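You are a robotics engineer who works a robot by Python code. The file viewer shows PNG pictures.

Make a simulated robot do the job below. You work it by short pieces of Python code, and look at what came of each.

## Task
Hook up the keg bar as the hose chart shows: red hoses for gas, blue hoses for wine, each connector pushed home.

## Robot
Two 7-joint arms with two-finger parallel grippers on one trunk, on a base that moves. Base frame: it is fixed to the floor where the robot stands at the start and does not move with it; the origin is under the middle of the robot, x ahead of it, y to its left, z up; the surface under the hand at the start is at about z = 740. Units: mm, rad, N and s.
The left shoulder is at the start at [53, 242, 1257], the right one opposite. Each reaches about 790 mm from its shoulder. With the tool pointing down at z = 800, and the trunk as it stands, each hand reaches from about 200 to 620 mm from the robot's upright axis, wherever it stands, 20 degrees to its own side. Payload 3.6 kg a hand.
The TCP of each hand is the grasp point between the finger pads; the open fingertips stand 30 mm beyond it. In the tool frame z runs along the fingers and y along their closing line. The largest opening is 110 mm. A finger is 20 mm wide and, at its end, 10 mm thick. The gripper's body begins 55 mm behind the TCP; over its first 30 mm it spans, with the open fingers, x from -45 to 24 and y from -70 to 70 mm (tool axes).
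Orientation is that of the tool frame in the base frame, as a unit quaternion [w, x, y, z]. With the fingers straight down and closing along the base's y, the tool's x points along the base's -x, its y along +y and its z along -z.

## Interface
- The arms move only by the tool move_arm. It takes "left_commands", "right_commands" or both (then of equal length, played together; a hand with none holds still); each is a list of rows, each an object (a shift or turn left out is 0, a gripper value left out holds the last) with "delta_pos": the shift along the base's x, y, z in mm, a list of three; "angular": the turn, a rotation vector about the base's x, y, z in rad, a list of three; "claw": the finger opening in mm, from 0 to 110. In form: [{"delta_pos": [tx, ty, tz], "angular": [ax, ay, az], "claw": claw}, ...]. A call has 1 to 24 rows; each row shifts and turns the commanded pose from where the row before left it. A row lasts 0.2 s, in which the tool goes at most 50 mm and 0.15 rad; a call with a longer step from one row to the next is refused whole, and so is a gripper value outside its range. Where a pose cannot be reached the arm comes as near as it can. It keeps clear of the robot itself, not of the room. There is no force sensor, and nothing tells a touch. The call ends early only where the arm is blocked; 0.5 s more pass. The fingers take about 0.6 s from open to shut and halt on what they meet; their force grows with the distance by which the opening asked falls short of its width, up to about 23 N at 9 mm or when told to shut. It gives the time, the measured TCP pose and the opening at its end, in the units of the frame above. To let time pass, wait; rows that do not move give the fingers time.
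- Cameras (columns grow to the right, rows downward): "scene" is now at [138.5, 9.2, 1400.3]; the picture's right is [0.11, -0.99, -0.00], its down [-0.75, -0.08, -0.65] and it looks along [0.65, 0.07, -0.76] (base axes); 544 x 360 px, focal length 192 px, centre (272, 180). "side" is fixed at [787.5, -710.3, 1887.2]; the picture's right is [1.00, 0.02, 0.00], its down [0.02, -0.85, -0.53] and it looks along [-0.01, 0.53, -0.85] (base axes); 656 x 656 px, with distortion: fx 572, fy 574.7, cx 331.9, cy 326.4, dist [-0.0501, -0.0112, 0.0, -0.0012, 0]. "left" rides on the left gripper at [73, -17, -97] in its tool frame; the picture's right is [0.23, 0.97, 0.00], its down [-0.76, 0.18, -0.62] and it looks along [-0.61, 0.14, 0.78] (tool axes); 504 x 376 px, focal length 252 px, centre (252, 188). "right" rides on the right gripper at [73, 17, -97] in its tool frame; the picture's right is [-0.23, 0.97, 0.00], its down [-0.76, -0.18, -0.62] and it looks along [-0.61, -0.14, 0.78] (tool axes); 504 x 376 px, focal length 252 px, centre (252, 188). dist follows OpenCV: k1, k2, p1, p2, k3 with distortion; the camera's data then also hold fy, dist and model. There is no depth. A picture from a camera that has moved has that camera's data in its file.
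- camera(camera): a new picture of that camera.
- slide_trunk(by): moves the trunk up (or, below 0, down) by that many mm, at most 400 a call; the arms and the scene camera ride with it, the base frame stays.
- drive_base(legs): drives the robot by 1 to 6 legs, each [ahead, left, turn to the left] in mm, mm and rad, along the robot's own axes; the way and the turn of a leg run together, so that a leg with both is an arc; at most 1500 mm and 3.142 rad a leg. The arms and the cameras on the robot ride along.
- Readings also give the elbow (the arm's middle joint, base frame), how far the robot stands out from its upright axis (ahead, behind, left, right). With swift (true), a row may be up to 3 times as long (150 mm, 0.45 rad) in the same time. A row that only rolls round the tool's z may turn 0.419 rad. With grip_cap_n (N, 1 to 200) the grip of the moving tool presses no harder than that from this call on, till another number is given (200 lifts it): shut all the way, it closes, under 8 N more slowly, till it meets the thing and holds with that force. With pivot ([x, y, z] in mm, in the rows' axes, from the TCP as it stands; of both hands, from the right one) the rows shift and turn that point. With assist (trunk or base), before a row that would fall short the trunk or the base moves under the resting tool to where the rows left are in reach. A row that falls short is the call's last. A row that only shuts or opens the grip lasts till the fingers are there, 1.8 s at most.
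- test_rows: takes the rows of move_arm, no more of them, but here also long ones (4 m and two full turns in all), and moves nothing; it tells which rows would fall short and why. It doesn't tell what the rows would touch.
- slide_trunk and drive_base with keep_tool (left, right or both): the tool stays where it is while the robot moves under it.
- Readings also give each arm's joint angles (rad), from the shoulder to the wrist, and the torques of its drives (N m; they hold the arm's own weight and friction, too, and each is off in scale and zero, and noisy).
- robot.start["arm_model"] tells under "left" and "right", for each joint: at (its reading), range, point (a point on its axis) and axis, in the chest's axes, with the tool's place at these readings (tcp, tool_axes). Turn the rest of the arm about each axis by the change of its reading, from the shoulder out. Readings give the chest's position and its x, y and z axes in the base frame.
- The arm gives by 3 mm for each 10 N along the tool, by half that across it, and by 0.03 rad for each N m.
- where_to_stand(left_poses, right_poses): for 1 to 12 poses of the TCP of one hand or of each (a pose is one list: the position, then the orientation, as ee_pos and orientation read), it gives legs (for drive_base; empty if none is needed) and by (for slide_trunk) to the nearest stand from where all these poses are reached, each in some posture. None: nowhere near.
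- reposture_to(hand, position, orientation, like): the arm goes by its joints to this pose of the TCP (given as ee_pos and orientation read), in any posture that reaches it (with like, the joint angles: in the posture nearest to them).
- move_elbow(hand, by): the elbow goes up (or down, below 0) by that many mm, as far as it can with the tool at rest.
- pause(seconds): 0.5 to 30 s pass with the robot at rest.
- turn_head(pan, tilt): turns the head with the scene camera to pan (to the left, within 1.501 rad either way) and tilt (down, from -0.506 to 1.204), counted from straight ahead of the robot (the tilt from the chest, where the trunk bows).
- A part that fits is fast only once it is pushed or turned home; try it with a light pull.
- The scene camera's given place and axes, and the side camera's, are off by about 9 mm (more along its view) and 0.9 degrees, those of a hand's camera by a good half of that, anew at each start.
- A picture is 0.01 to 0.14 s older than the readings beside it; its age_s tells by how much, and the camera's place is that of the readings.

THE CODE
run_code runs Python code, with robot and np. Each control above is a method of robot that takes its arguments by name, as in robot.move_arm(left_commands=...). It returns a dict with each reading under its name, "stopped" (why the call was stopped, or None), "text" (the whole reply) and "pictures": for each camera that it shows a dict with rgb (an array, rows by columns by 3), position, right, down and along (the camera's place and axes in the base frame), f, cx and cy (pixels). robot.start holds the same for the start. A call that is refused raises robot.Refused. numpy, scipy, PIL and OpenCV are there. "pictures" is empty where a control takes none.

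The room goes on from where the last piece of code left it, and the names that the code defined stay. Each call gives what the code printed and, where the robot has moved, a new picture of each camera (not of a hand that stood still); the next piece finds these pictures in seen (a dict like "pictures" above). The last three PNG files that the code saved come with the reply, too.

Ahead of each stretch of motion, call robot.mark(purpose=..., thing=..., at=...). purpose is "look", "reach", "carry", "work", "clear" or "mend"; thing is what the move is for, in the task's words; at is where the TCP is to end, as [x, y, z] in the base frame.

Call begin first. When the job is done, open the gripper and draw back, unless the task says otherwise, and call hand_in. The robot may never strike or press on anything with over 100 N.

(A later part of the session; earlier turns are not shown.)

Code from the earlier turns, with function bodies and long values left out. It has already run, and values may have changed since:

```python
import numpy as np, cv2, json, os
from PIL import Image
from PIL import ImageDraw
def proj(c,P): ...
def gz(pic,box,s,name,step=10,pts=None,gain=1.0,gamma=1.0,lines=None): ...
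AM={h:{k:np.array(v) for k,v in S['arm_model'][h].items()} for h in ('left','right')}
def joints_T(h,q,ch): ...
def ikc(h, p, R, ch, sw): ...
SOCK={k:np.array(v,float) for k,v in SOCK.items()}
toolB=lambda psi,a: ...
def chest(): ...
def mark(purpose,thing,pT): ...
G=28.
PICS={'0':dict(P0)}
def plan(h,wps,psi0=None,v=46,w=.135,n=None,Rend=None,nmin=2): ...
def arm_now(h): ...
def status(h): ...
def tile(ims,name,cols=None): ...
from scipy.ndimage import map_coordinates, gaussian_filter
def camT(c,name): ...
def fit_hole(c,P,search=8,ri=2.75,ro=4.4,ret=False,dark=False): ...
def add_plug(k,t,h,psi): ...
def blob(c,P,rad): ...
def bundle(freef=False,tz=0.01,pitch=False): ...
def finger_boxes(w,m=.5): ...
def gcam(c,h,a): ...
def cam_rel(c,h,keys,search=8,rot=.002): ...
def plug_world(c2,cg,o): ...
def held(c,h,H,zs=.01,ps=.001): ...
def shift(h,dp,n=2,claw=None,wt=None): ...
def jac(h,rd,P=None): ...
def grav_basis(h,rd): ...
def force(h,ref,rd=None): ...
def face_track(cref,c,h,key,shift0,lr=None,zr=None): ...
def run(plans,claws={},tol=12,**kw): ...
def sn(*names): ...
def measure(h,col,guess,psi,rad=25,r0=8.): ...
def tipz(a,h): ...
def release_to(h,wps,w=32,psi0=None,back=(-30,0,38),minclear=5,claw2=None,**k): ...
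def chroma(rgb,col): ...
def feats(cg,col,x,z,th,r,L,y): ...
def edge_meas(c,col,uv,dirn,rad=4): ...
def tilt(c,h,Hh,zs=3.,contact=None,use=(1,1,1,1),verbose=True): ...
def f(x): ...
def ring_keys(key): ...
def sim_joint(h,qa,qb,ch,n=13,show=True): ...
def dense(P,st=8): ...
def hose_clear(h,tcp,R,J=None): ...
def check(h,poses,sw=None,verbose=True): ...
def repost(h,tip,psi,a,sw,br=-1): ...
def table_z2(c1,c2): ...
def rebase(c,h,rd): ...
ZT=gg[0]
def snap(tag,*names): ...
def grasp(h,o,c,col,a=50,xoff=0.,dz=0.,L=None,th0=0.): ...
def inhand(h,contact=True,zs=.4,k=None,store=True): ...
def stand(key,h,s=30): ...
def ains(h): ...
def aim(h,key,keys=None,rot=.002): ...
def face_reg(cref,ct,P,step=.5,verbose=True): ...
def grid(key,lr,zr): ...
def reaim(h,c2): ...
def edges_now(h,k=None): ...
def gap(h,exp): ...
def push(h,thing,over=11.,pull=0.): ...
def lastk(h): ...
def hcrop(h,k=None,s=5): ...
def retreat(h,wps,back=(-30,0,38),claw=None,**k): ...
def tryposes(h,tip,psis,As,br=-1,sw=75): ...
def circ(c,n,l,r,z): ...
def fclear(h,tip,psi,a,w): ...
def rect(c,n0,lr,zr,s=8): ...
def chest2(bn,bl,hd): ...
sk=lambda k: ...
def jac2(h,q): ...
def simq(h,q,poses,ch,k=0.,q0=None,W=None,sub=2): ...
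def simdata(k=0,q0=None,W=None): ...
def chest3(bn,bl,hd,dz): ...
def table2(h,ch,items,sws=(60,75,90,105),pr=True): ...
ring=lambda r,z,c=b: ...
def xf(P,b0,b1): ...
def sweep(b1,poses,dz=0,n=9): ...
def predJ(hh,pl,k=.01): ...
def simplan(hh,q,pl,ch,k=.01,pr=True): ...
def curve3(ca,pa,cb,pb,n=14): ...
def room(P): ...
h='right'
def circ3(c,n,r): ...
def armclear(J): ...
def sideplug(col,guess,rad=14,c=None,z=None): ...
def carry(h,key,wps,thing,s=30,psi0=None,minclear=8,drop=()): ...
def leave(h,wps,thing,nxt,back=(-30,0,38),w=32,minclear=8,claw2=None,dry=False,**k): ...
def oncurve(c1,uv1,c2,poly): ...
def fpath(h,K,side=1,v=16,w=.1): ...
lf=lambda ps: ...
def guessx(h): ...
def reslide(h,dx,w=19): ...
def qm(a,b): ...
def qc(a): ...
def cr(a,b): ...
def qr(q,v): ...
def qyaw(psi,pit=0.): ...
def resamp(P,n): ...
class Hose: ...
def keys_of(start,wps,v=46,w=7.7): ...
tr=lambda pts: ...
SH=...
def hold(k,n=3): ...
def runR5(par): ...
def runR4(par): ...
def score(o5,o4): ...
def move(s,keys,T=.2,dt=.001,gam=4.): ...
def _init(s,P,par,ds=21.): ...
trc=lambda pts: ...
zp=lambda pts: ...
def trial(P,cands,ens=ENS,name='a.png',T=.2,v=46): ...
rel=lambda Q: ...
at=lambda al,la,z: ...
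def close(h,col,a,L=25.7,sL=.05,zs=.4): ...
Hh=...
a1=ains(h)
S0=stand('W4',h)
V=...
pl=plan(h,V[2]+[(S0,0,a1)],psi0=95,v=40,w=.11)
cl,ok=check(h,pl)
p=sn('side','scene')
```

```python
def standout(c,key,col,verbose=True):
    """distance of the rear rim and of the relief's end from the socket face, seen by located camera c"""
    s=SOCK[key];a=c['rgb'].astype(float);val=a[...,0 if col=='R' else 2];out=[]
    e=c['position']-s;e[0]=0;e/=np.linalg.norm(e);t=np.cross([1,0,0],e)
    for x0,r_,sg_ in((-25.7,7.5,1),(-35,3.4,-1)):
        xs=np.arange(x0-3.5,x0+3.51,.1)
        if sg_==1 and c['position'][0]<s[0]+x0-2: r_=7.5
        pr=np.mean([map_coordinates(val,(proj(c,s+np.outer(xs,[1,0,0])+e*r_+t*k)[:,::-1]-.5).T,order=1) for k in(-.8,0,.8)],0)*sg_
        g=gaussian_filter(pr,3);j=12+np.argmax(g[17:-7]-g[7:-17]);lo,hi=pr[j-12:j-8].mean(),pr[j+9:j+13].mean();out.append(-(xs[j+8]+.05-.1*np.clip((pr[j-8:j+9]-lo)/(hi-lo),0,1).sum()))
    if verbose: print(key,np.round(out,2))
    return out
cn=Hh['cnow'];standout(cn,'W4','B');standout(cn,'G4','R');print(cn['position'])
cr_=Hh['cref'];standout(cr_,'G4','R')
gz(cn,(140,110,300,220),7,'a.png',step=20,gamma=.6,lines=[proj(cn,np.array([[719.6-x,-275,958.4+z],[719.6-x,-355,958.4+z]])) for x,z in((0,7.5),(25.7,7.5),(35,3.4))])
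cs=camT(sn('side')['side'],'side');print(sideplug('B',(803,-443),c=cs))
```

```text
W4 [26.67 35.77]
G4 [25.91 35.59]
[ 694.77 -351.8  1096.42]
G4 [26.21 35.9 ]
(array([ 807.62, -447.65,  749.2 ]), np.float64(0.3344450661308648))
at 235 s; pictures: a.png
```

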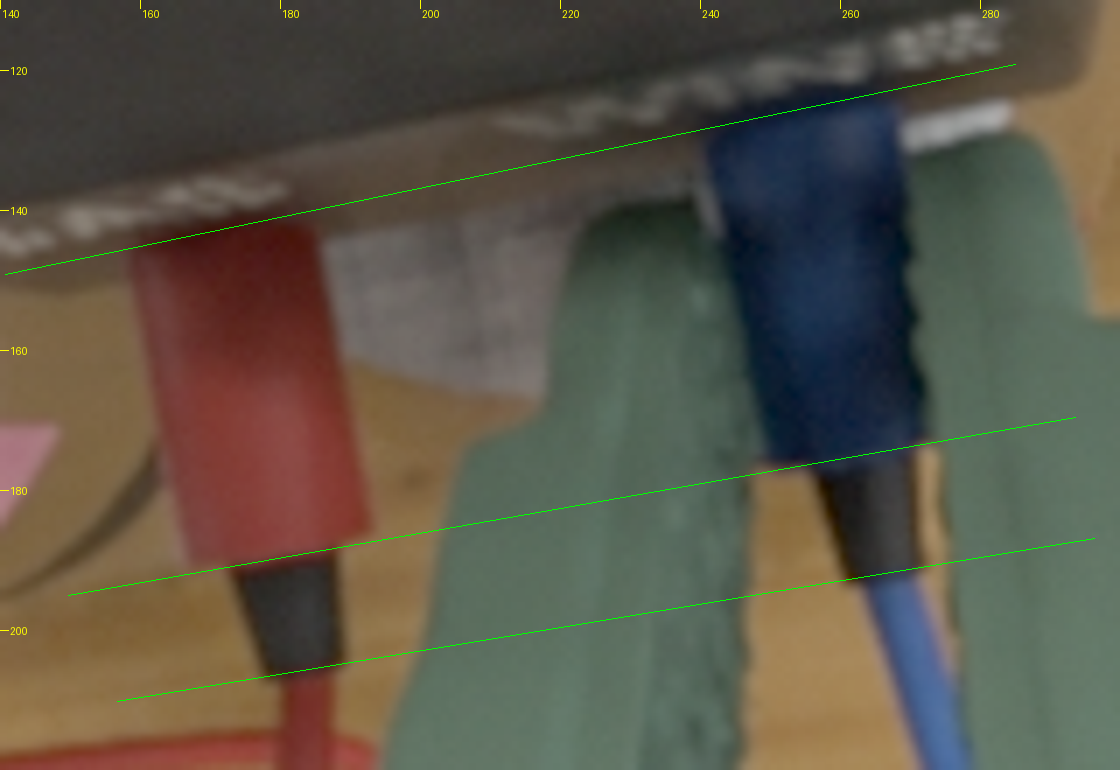

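```python
def topview(c,nr,lr,s=2.,z=ZT+3,gamma=.8):
    L,N=np.meshgrid(np.arange(lr[1],lr[0],-1/s),np.arange(nr[1],nr[0],-1/s));P=np.c_[N.ravel(),L.ravel(),np.full(L.size,z)];uv=proj(c,P)
    im=np.stack([map_coordinates(c['rgb'][...,i].astype(float),[uv[:,1]-.5,uv[:,0]-.5],order=3,mode='constant') for i in range(3)],-1).reshape(*L.shape,3)
    im=Image.fromarray((255*(np.clip(im,0,255)/255)**gamma).astype(np.uint8));d=ImageDraw.Draw(im)
    for l in range(int(np.ceil(lr[0]/50))*50,lr[1],50): d.text(((lr[1]-l)*s+2,2),str(l),fill='yellow');d.line([((lr[1]-l)*s,0),((lr[1]-l)*s,12)],fill='yellow')
    for n_ in range(int(np.ceil(nr[0]/50))*50,nr[1],50): d.text((14,(nr[1]-n_)*s-5),str(n_),fill='yellow');d.line([(0,(nr[1]-n_)*s),(12,(nr[1]-n_)*s)],fill='yellow')
    return im
ks=[k for k in PICS if 'scene' in PICS[k]];print(ks)
topview(camT(PICS['60']['scene'],'scene'),(320,700),(-140,410),2).save('a.png')
topview(cs,(320,700),(-140,410),2).save('b.png')
good=[]
for k,v in PICS.items():
    for hh in('left','right'):
        if hh in v:
            cq=camT(v[hh],hh);u=proj(cq,np.array([[480,150,745.]]))[0];dv=np.array([480,150,745.])-cq['position']
            if dv@cq['along']>0 and 0<u[0]<504 and 0<u[1]<215: good.append((k,hh,u.round().tolist(),round(np.linalg.norm(dv))))
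print(good)
```

```text
['0', '1', '3', '4', '7', '8', '9', '10', '22', '25', '34', '40', '42', '47', '48', '59', '60', '61', '64', '66', '70', '79', '81', '83', '87', '88', '89', '90', '91', '92', '93', '94', '105', '110', '116']
[('0', 'left', [304.0, 45.0], 650)]
at 235 s; pictures: a.png, b.png
```

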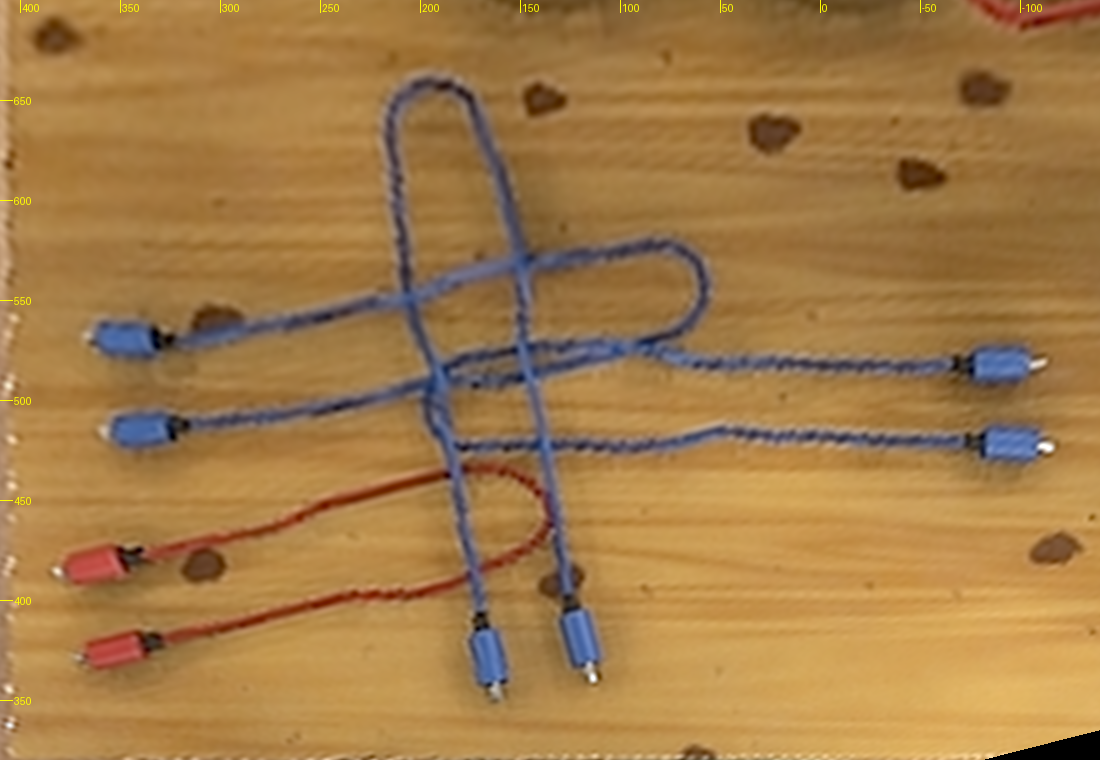

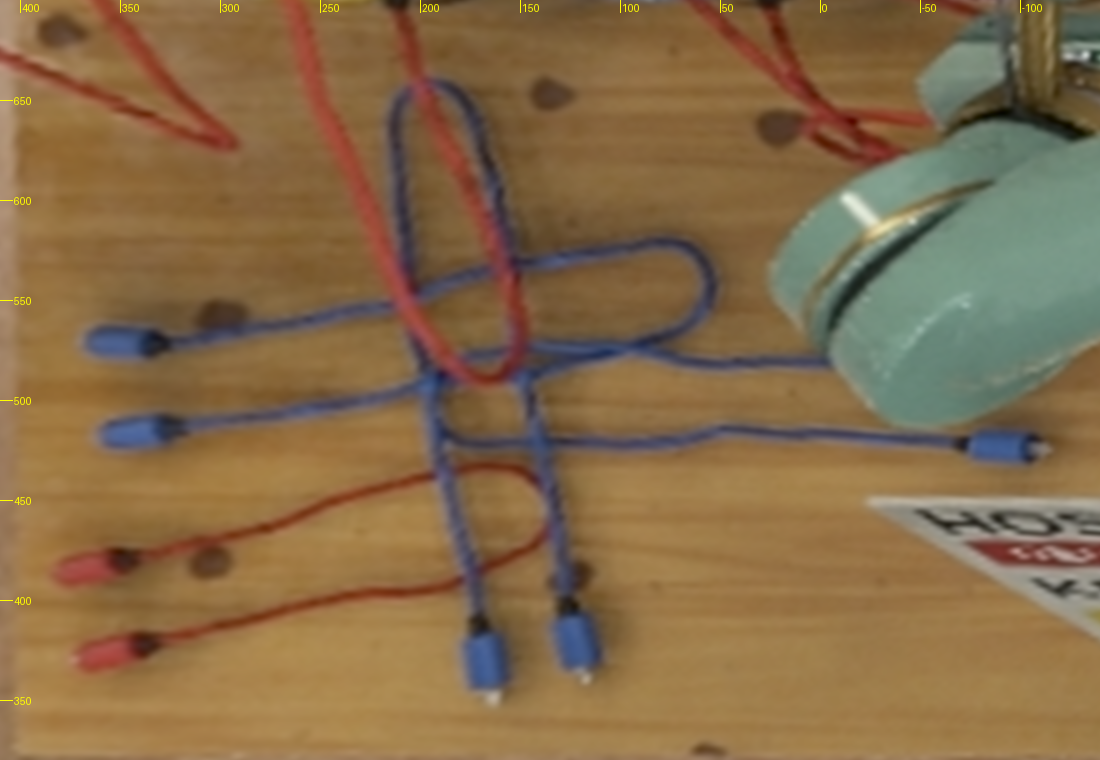

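```python
ims=[]
for P_ in ([550,205,746],[568,150,746],[510,190,746],[525,95,746]):
    vs=[]
    for k,v in PICS.items():
        for hh in('left','right'):
            if hh in v:
                cq=camT(v[hh],hh);dv=np.array(P_,float)-cq['position'];u=proj(cq,np.array([P_],float))[0];lim=(205+u[0]*.125) if hh=='left' else (283-u[0]*.135)
                if dv@cq['along']>0 and 4<u[0]<500 and 4<u[1]<lim-3: vs.append((dv@cq['along'],k,hh,u,v[hh]))
    vs.sort(key=lambda x:x[0]);print(P_,[(round(x[0]),x[1],x[2]) for x in vs[:6]])
    for x in vs[:1]+vs[len(vs)//3:len(vs)//3+1]: u=x[3];ims.append(gz(x[4],(u[0]-25,u[1]-25,u[0]+25,u[1]+25),8,None,step=0,gamma=.7))
tile(ims[:4],'a.png');tile(ims[4:] or ims[:1],'b.png')
```

```text
[550, 205, 746] [(133, '53', 'left'), (133, '52', 'left'), (475, '1', 'left'), (600, '0', 'left')]
[568, 150, 746] [(417, '82', 'right'), (424, '10', 'right'), (425, '34', 'right'), (474, '1', 'left'), (478, '35', 'right'), (611, '0', 'left')]
[510, 190, 746] [(575, '0', 'left')]
[525, 95, 746] [(297, '36', 'right'), (469, '35', 'right'), (584, '0', 'left')]
at 235 s; pictures: a.png, b.png
```

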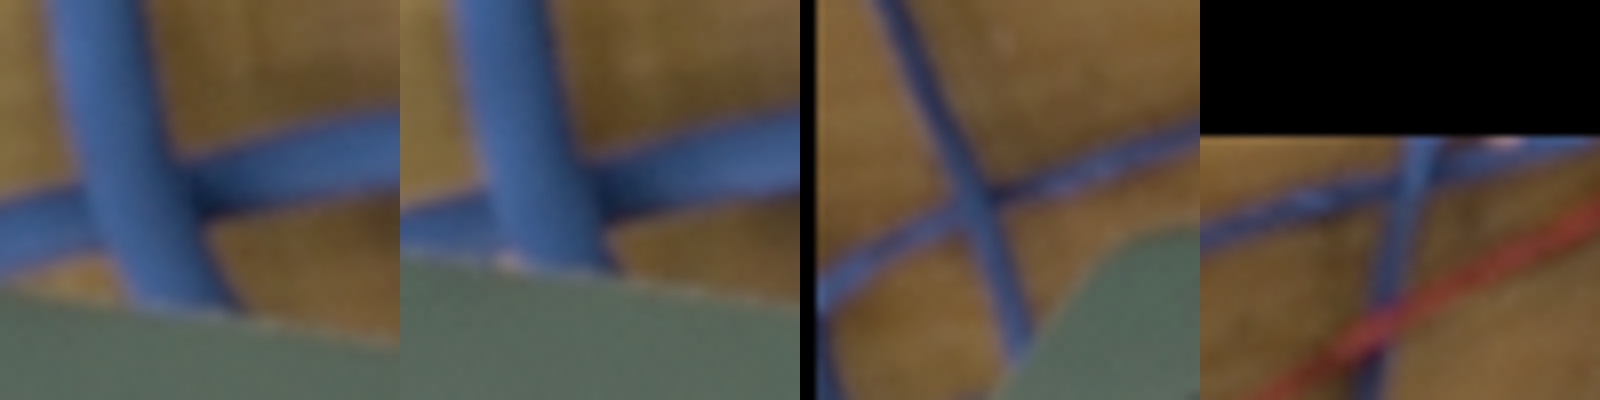

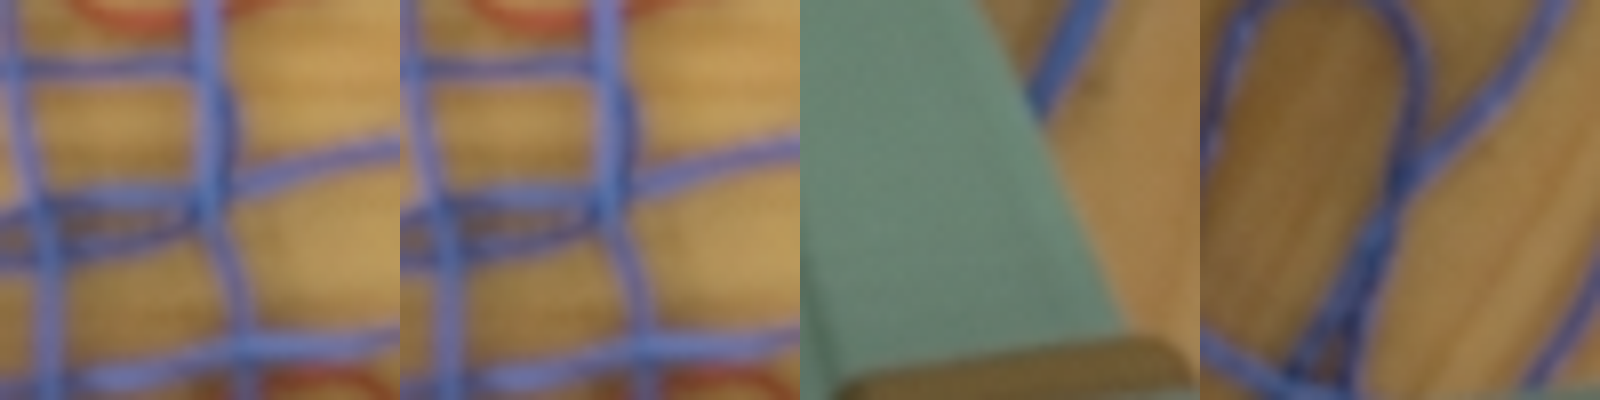

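```python
tv=lambda pts:np.array([(700-v/2,410-u/2) for u,v in pts])
SH['B2']=tv([(570,595),(553,500),(540,420),(527,340),(520,260),(505,190),(478,115),(455,87),(420,85),(393,110),(393,190),(408,290),(432,370),(452,450),(465,540),(481,612)])
SH['B1']=tv([(175,343),(290,320),(405,298),(470,273),(560,258),(655,243),(697,262),(706,295),(682,330),(620,352),(520,377),(430,385),(300,413),(190,427)])
SH['B3']=tv([(950,366),(820,366),(700,364),(650,347),(560,346),(465,360),(432,385),(430,420),(460,443),(560,444),(660,443),(720,432),(850,437),(965,441)])
SH['R1']=tv([(143,555),(260,530),(330,502),(420,478),(490,467),(535,485),(548,520),(525,552),(460,578),(400,595),(350,596),(250,620),(165,639)])
print({k:round(resamp(v,10)[1]) for k,v in SH.items()})
def table3(h,ch,items,br=-1,sws=(45,60,75,90,105)):
    for nm,p,psi,a in items:
        R=toolB(psi,a);tcp=np.array(p,float)-G*R[:,2];s=''
        for sw in sws:
            o=[x for x in ikc(h,tcp,R,ch,sw) if np.sign(x[0][5])==br]
            if o: o=max(o,key=lambda x:x[1]);cl=armclear(joints_T(h,o[0],ch))
            s+=' | '+('m%5.2f %4d %-5s'%(o[1],cl[0],cl[1][:5]) if o else ' '*17)
        W=tcp-190*R[:,2];print('%-5s d%3.0f'%(nm,np.linalg.norm(W-ch[0]-ch[1]@AM[h]['point'][1])),s)
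ST2=(143,-160,14);ch=chest3(*ST2,-30);print((ch[0]+ch[1]@AM['right']['point'][1]).round(),(ch[0]+ch[1]@AM['left']['point'][1]).round())
table3('left',ch,[('B2',(381,120,749),190,57),('hi',(540,170,1300),80,50),('R1',(417,361,749),102,57),('B1',(530,348,749),95,57),('tl',(580,330,749),100,57)]+[(k,sk(k),0,55) for k in('W3','W2','W1','G1','B','T1','T3')])
table3('right',ch,[('B4b',(807,-447,749),5,57),('B3',(518,-90,749),-91,57),('t',(450,50,749),-220,57),('t2',(450,-80,749),-180,57)]+[(k,sk(k),0,55) for k in('W3','W2','B','T4','T3','T2')])
s0=(381,120,749,190);e1,e2=(677,-188,958,0),(707,-188,958,0)
C=[[s0,(400,125,830,185),(500,160,1050,140),(540,170,1300,80),(490,0,1200,30),(570,-150,1080,0),(660,-178,1010,0),e1,e2],
   [s0,(400,125,830,185),(500,150,1050,130),(530,100,1200,70),(520,-60,1180,25),(590,-170,1080,0),(660,-178,1010,0),e1,e2]]
H=trial(SH['B2'],C)
```

```text
{'R5': 431, 'R4': 432, 'B4': 559, 'B2': 557, 'B1': 561, 'B3': 558, 'R1': 431}
[ 261. -381. 1226.] [ 144.   88. 1226.]
B2    d464  | m 0.04  138 table | m 0.30  138 table | m 0.59  138 table | m 0.81  138 table | m 0.80  138 table
hi    d447  | m 0.12  358 tap2  | m-0.05  358 tap2  |                   |                   |                  
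R1    d447  | m 0.07  138 table | m 0.40  138 table | m 0.82  138 table | m 0.85  138 table | m 0.85  138 table
B1    d514  | m 0.12  121 keg1  | m 0.41  121 keg1  | m 0.73  121 keg1  | m 1.07  121 keg1  | m 1.02  121 keg1 
tl    d558  | m 0.16   60 keg1  | m 0.43   60 keg1  | m 0.71   60 keg1  | m 0.89   60 keg1  | m 0.87   60 keg1 
W3    d525  | m 0.02  110 chart | m 0.10  110 chart | m 0.15  110 chart | m 0.19  110 chart | m 0.19  110 chart
W2    d464  | m 0.25  134 plugA | m 0.45  134 plugA | m 0.60  134 plugA | m 0.64  134 plugA | m 0.63  134 plugA
W1    d448  | m 0.12  134 plugI | m 0.36  134 plugI | m 0.64  134 plugI | m 0.85  134 plugI | m 0.85  134 plugI
G1    d453  | m 0.08  145 tap1  | m 0.34  145 tap1  | m 0.64  145 tap1  | m 0.87  145 tap1  | m 0.87  145 tap1 
B     d519  | m 0.32   99 tap2  | m 0.40   99 tap2  | m 0.45   99 tap2  | m 0.47   99 tap2  | m 0.46   99 tap2 
T1    d504  | m 0.19  145 tap1  | m 0.44  145 tap1  | m 0.72  145 tap1  | m 0.90  145 tap1  | m 0.88  145 tap1 
T3    d562  | m 0.06  145 tap3  | m 0.11  145 tap3  | m 0.14  145 tap3  | m 0.14  145 tap3  | m 0.12  145 tap3 
B4b   d525  | m 0.21   45 keg4  | m 0.57   45 keg4  | m 0.97   26 chart | m 0.81   -4 chart | m 0.65  -33 chart
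B3    d567  |                   | m 0.04   51 chart | m 0.11   30 chart | m 0.16    7 chart | m 0.19  -14 chart
t     d539  | m-0.21   55 chart | m 0.21   37 chart | m 0.31   17 chart | m 0.37   -4 chart | m 0.40  -23 chart
t2    d521  | m-0.00   43 chart | m 0.25   33 chart | m 0.47   22 chart | m 0.54   10 chart | m 0.57  -19 chart
W3    d385  | m 0.12  111 chart | m 0.34  111 chart | m 0.56  111 chart | m 0.56  111 chart | m 0.56   66 chart
W2    d478  | m 0.26  134 plugA | m 0.45  134 plugA | m 0.52  134 plugA | m 0.55  127 chart | m 0.55   85 chart
B     d498  | m 0.30   99 tap2  | m 0.51   99 tap2  | m 0.59   99 tap2  | m 0.61   99 tap2  | m 0.59   99 tap2 
T4    d392  | m 0.06  145 tap4  | m 0.23  145 tap4  | m 0.52  145 tap4  | m 0.59  145 tap4  | m 0.59  142 chart
T3    d443  | m 0.23  145 tap3  | m 0.48  145 tap3  | m 0.75  145 tap3  | m 0.83  145 tap3  | m 0.72  145 tap3 
T2    d533  | m 0.33  145 tap2  | m 0.40  145 tap2  | m 0.43  145 tap2  | m 0.44  145 tap2  | m 0.42  145 tap2 
0 tail n [500. 605. 731.] l [-202.   31.  120.] psi [  5.  98. 139.] min z 714.0
1 tail n [430. 547. 732.] l [-202.   17.   88.] psi [  5. 113. 147.] min z 723.0
at 235 s; pictures: a.png
```

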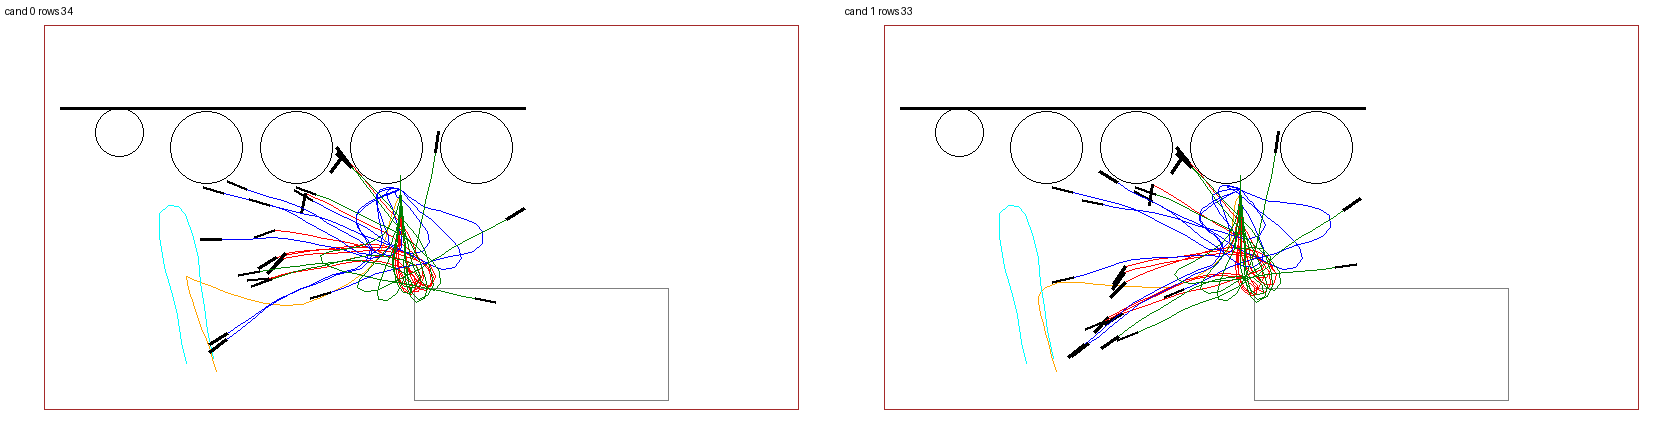

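```python
import inspect
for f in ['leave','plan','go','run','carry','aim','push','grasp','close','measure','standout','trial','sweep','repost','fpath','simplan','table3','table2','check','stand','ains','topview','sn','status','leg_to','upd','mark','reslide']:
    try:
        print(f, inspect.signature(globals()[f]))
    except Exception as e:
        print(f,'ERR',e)
status()
```

```text
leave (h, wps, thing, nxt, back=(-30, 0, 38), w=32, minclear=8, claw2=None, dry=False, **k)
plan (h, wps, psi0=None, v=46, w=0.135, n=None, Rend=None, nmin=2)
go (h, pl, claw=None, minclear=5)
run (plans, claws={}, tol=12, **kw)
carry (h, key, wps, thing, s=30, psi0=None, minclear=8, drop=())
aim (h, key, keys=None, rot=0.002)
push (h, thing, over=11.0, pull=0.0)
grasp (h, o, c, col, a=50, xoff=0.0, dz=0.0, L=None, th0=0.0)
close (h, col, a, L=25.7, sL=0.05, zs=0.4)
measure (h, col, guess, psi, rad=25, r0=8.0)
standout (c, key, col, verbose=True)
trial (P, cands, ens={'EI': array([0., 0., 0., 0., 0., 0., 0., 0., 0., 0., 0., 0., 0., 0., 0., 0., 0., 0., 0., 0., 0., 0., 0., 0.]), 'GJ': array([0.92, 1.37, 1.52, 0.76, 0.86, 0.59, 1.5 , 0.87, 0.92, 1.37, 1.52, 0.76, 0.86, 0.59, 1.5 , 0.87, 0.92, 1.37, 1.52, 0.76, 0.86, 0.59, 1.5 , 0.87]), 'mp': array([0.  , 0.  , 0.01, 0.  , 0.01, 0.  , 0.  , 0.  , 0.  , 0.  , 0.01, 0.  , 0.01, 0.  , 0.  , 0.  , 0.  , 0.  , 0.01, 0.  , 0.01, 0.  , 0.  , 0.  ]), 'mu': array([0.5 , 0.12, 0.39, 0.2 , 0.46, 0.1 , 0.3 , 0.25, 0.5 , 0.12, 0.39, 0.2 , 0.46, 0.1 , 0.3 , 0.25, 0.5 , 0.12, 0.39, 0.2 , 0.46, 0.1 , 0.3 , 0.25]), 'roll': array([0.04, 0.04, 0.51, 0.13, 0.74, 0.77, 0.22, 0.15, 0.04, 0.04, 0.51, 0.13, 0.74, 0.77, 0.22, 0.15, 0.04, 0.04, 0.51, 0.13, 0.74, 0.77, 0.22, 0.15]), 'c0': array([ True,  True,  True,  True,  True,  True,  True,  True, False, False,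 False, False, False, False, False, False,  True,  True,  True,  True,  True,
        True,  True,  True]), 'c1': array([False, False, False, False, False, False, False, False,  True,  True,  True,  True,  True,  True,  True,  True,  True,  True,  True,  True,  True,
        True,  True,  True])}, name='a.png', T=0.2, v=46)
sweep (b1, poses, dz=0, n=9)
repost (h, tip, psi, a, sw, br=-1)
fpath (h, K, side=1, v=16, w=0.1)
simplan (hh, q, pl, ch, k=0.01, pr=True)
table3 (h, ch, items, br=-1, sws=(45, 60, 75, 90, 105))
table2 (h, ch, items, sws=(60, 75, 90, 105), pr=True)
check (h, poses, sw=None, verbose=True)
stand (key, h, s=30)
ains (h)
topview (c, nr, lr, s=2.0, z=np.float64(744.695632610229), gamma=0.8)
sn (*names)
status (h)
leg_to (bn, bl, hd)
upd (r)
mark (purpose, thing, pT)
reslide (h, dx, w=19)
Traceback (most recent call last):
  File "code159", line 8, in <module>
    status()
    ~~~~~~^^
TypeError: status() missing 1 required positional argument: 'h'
at 235 s; pictures: none, as the robot has not moved
```

```python
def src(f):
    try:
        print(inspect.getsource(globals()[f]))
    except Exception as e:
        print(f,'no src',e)
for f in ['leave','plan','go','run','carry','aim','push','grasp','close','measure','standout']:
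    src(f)
status('right'); status('left')
```

```text
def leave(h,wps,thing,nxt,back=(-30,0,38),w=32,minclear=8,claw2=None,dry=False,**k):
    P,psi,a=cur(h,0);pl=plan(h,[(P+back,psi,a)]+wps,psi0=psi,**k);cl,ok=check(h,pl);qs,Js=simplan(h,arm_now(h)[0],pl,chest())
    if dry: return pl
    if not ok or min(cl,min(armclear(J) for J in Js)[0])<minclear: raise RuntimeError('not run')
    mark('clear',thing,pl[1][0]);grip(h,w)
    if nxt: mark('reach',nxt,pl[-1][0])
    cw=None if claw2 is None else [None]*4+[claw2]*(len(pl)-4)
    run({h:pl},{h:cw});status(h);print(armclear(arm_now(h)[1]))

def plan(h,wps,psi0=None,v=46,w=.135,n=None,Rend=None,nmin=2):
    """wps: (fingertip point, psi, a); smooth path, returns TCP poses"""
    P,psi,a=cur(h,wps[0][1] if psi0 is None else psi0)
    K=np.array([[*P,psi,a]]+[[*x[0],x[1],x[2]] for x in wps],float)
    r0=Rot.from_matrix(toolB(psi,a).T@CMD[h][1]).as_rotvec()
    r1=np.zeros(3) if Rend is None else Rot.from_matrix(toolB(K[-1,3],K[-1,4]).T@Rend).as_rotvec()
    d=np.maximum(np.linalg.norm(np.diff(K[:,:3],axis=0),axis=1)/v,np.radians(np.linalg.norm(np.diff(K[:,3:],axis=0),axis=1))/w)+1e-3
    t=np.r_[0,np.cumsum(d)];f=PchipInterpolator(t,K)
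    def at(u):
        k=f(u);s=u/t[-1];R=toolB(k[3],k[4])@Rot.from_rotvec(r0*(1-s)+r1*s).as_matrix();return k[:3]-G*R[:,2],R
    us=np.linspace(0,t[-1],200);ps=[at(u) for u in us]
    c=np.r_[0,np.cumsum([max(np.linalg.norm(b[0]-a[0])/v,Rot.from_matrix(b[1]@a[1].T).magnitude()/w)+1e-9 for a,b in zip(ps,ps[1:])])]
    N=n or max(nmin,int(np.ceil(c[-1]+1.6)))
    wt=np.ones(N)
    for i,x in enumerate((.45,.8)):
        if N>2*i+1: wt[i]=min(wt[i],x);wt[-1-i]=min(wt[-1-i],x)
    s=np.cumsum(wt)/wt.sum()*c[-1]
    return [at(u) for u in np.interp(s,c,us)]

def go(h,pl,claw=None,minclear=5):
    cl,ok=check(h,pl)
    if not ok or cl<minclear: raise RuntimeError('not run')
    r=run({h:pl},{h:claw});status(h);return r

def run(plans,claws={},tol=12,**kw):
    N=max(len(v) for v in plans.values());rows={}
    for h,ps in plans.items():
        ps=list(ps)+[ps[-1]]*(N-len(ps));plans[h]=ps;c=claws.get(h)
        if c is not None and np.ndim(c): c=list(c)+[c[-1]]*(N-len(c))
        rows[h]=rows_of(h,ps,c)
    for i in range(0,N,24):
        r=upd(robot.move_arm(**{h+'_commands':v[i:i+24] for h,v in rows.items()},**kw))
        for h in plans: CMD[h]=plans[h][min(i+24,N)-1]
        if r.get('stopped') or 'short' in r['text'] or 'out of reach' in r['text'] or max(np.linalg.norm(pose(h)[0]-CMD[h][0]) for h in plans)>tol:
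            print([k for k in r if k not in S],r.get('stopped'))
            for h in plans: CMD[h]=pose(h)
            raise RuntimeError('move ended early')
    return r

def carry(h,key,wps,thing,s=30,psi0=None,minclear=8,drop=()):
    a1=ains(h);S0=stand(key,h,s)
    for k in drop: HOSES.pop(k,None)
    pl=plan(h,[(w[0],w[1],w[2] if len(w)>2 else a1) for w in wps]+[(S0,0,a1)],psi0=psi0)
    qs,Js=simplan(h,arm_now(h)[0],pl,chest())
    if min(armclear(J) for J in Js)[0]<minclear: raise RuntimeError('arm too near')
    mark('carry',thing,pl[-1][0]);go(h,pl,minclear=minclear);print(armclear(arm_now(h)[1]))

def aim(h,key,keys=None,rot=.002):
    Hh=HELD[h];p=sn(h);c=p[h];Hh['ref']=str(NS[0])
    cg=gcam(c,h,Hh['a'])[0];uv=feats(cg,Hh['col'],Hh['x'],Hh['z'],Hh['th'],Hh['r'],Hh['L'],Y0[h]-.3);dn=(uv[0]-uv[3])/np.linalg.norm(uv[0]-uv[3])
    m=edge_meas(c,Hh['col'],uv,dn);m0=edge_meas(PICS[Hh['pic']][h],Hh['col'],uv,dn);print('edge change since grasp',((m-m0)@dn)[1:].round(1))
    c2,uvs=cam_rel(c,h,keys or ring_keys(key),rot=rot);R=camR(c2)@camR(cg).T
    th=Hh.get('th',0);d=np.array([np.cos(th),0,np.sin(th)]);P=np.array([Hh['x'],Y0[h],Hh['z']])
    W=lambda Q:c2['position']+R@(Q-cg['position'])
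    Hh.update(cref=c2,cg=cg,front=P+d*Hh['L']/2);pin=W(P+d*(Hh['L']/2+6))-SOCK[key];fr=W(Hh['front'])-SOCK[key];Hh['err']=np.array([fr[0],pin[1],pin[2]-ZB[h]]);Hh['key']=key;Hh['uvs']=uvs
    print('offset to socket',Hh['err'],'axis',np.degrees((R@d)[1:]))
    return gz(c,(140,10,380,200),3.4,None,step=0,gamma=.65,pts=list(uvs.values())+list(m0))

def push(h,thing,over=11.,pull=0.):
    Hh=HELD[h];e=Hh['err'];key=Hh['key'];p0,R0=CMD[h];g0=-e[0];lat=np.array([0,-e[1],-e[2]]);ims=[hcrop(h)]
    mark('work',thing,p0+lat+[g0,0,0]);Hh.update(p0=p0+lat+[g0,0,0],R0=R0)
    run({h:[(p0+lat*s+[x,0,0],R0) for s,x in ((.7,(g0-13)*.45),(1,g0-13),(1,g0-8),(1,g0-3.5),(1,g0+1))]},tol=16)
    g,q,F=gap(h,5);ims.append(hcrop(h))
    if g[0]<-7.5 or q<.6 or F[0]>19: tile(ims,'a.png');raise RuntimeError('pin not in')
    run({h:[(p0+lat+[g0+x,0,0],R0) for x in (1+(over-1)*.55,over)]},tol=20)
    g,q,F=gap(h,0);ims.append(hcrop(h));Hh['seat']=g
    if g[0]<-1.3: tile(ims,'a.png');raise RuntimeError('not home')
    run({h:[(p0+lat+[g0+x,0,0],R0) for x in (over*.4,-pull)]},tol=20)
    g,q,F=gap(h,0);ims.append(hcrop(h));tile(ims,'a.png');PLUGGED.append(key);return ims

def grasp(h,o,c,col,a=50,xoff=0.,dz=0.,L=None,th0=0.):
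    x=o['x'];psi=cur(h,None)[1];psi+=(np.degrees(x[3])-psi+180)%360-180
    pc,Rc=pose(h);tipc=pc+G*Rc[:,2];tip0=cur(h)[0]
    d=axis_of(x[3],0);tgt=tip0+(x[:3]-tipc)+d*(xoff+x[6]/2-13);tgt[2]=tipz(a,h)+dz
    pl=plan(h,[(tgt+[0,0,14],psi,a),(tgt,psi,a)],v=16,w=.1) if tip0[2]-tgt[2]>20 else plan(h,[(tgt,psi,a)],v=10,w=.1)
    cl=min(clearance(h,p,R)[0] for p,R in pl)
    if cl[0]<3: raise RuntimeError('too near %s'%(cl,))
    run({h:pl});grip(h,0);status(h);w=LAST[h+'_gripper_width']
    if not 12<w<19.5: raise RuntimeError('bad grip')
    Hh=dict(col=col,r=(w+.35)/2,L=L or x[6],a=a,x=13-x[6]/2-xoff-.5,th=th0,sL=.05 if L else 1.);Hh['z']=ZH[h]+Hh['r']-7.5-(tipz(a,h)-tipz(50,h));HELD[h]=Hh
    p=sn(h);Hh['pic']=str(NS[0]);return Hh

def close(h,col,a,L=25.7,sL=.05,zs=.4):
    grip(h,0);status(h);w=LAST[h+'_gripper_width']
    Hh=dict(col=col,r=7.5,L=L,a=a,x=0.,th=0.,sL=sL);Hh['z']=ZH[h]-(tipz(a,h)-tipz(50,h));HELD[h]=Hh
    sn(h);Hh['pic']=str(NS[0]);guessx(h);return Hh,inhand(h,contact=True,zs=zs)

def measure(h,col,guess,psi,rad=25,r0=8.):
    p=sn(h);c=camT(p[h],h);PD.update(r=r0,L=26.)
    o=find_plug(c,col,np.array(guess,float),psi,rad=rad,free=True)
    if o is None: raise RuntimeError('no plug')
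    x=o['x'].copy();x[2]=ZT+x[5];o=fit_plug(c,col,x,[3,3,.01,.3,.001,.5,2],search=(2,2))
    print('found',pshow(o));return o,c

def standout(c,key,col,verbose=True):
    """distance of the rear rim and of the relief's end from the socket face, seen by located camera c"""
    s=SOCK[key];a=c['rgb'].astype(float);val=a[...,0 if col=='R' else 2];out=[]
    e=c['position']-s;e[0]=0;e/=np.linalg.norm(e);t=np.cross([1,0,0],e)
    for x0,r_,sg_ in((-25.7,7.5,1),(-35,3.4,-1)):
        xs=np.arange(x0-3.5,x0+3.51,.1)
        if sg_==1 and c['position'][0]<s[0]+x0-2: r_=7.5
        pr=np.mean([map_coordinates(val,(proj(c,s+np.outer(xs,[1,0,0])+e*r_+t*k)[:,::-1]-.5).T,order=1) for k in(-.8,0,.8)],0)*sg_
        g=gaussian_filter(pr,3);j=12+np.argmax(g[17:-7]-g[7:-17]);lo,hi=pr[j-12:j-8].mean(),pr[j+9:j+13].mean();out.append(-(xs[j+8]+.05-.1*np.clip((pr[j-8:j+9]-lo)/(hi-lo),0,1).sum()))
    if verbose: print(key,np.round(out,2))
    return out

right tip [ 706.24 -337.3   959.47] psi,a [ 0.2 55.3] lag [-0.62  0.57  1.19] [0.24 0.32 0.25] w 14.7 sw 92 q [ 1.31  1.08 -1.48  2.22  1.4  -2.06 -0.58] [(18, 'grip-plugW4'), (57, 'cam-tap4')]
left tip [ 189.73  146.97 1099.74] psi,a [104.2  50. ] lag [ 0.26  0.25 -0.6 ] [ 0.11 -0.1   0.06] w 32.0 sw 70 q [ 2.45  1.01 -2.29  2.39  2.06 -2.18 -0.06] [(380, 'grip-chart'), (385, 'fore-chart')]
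at 235 s; pictures: none, as the robot has not moved
```

```python
p=sn('side','scene')
im=topview(p['side'],(300,850),(-560,420),s=1.2)
print(type(im))
tile([im],'a.png')
from PIL import Image
Image.fromarray(p['scene']['rgb']).resize((1088,720),Image.LANCZOS).save('b.png')
Image.fromarray(p['side']['rgb']).resize((1312,1312),Image.LANCZOS).save('c.png')
```

```text
<class 'PIL.Image.Image'>
at 235 s; pictures: a.png, b.png, c.png
```

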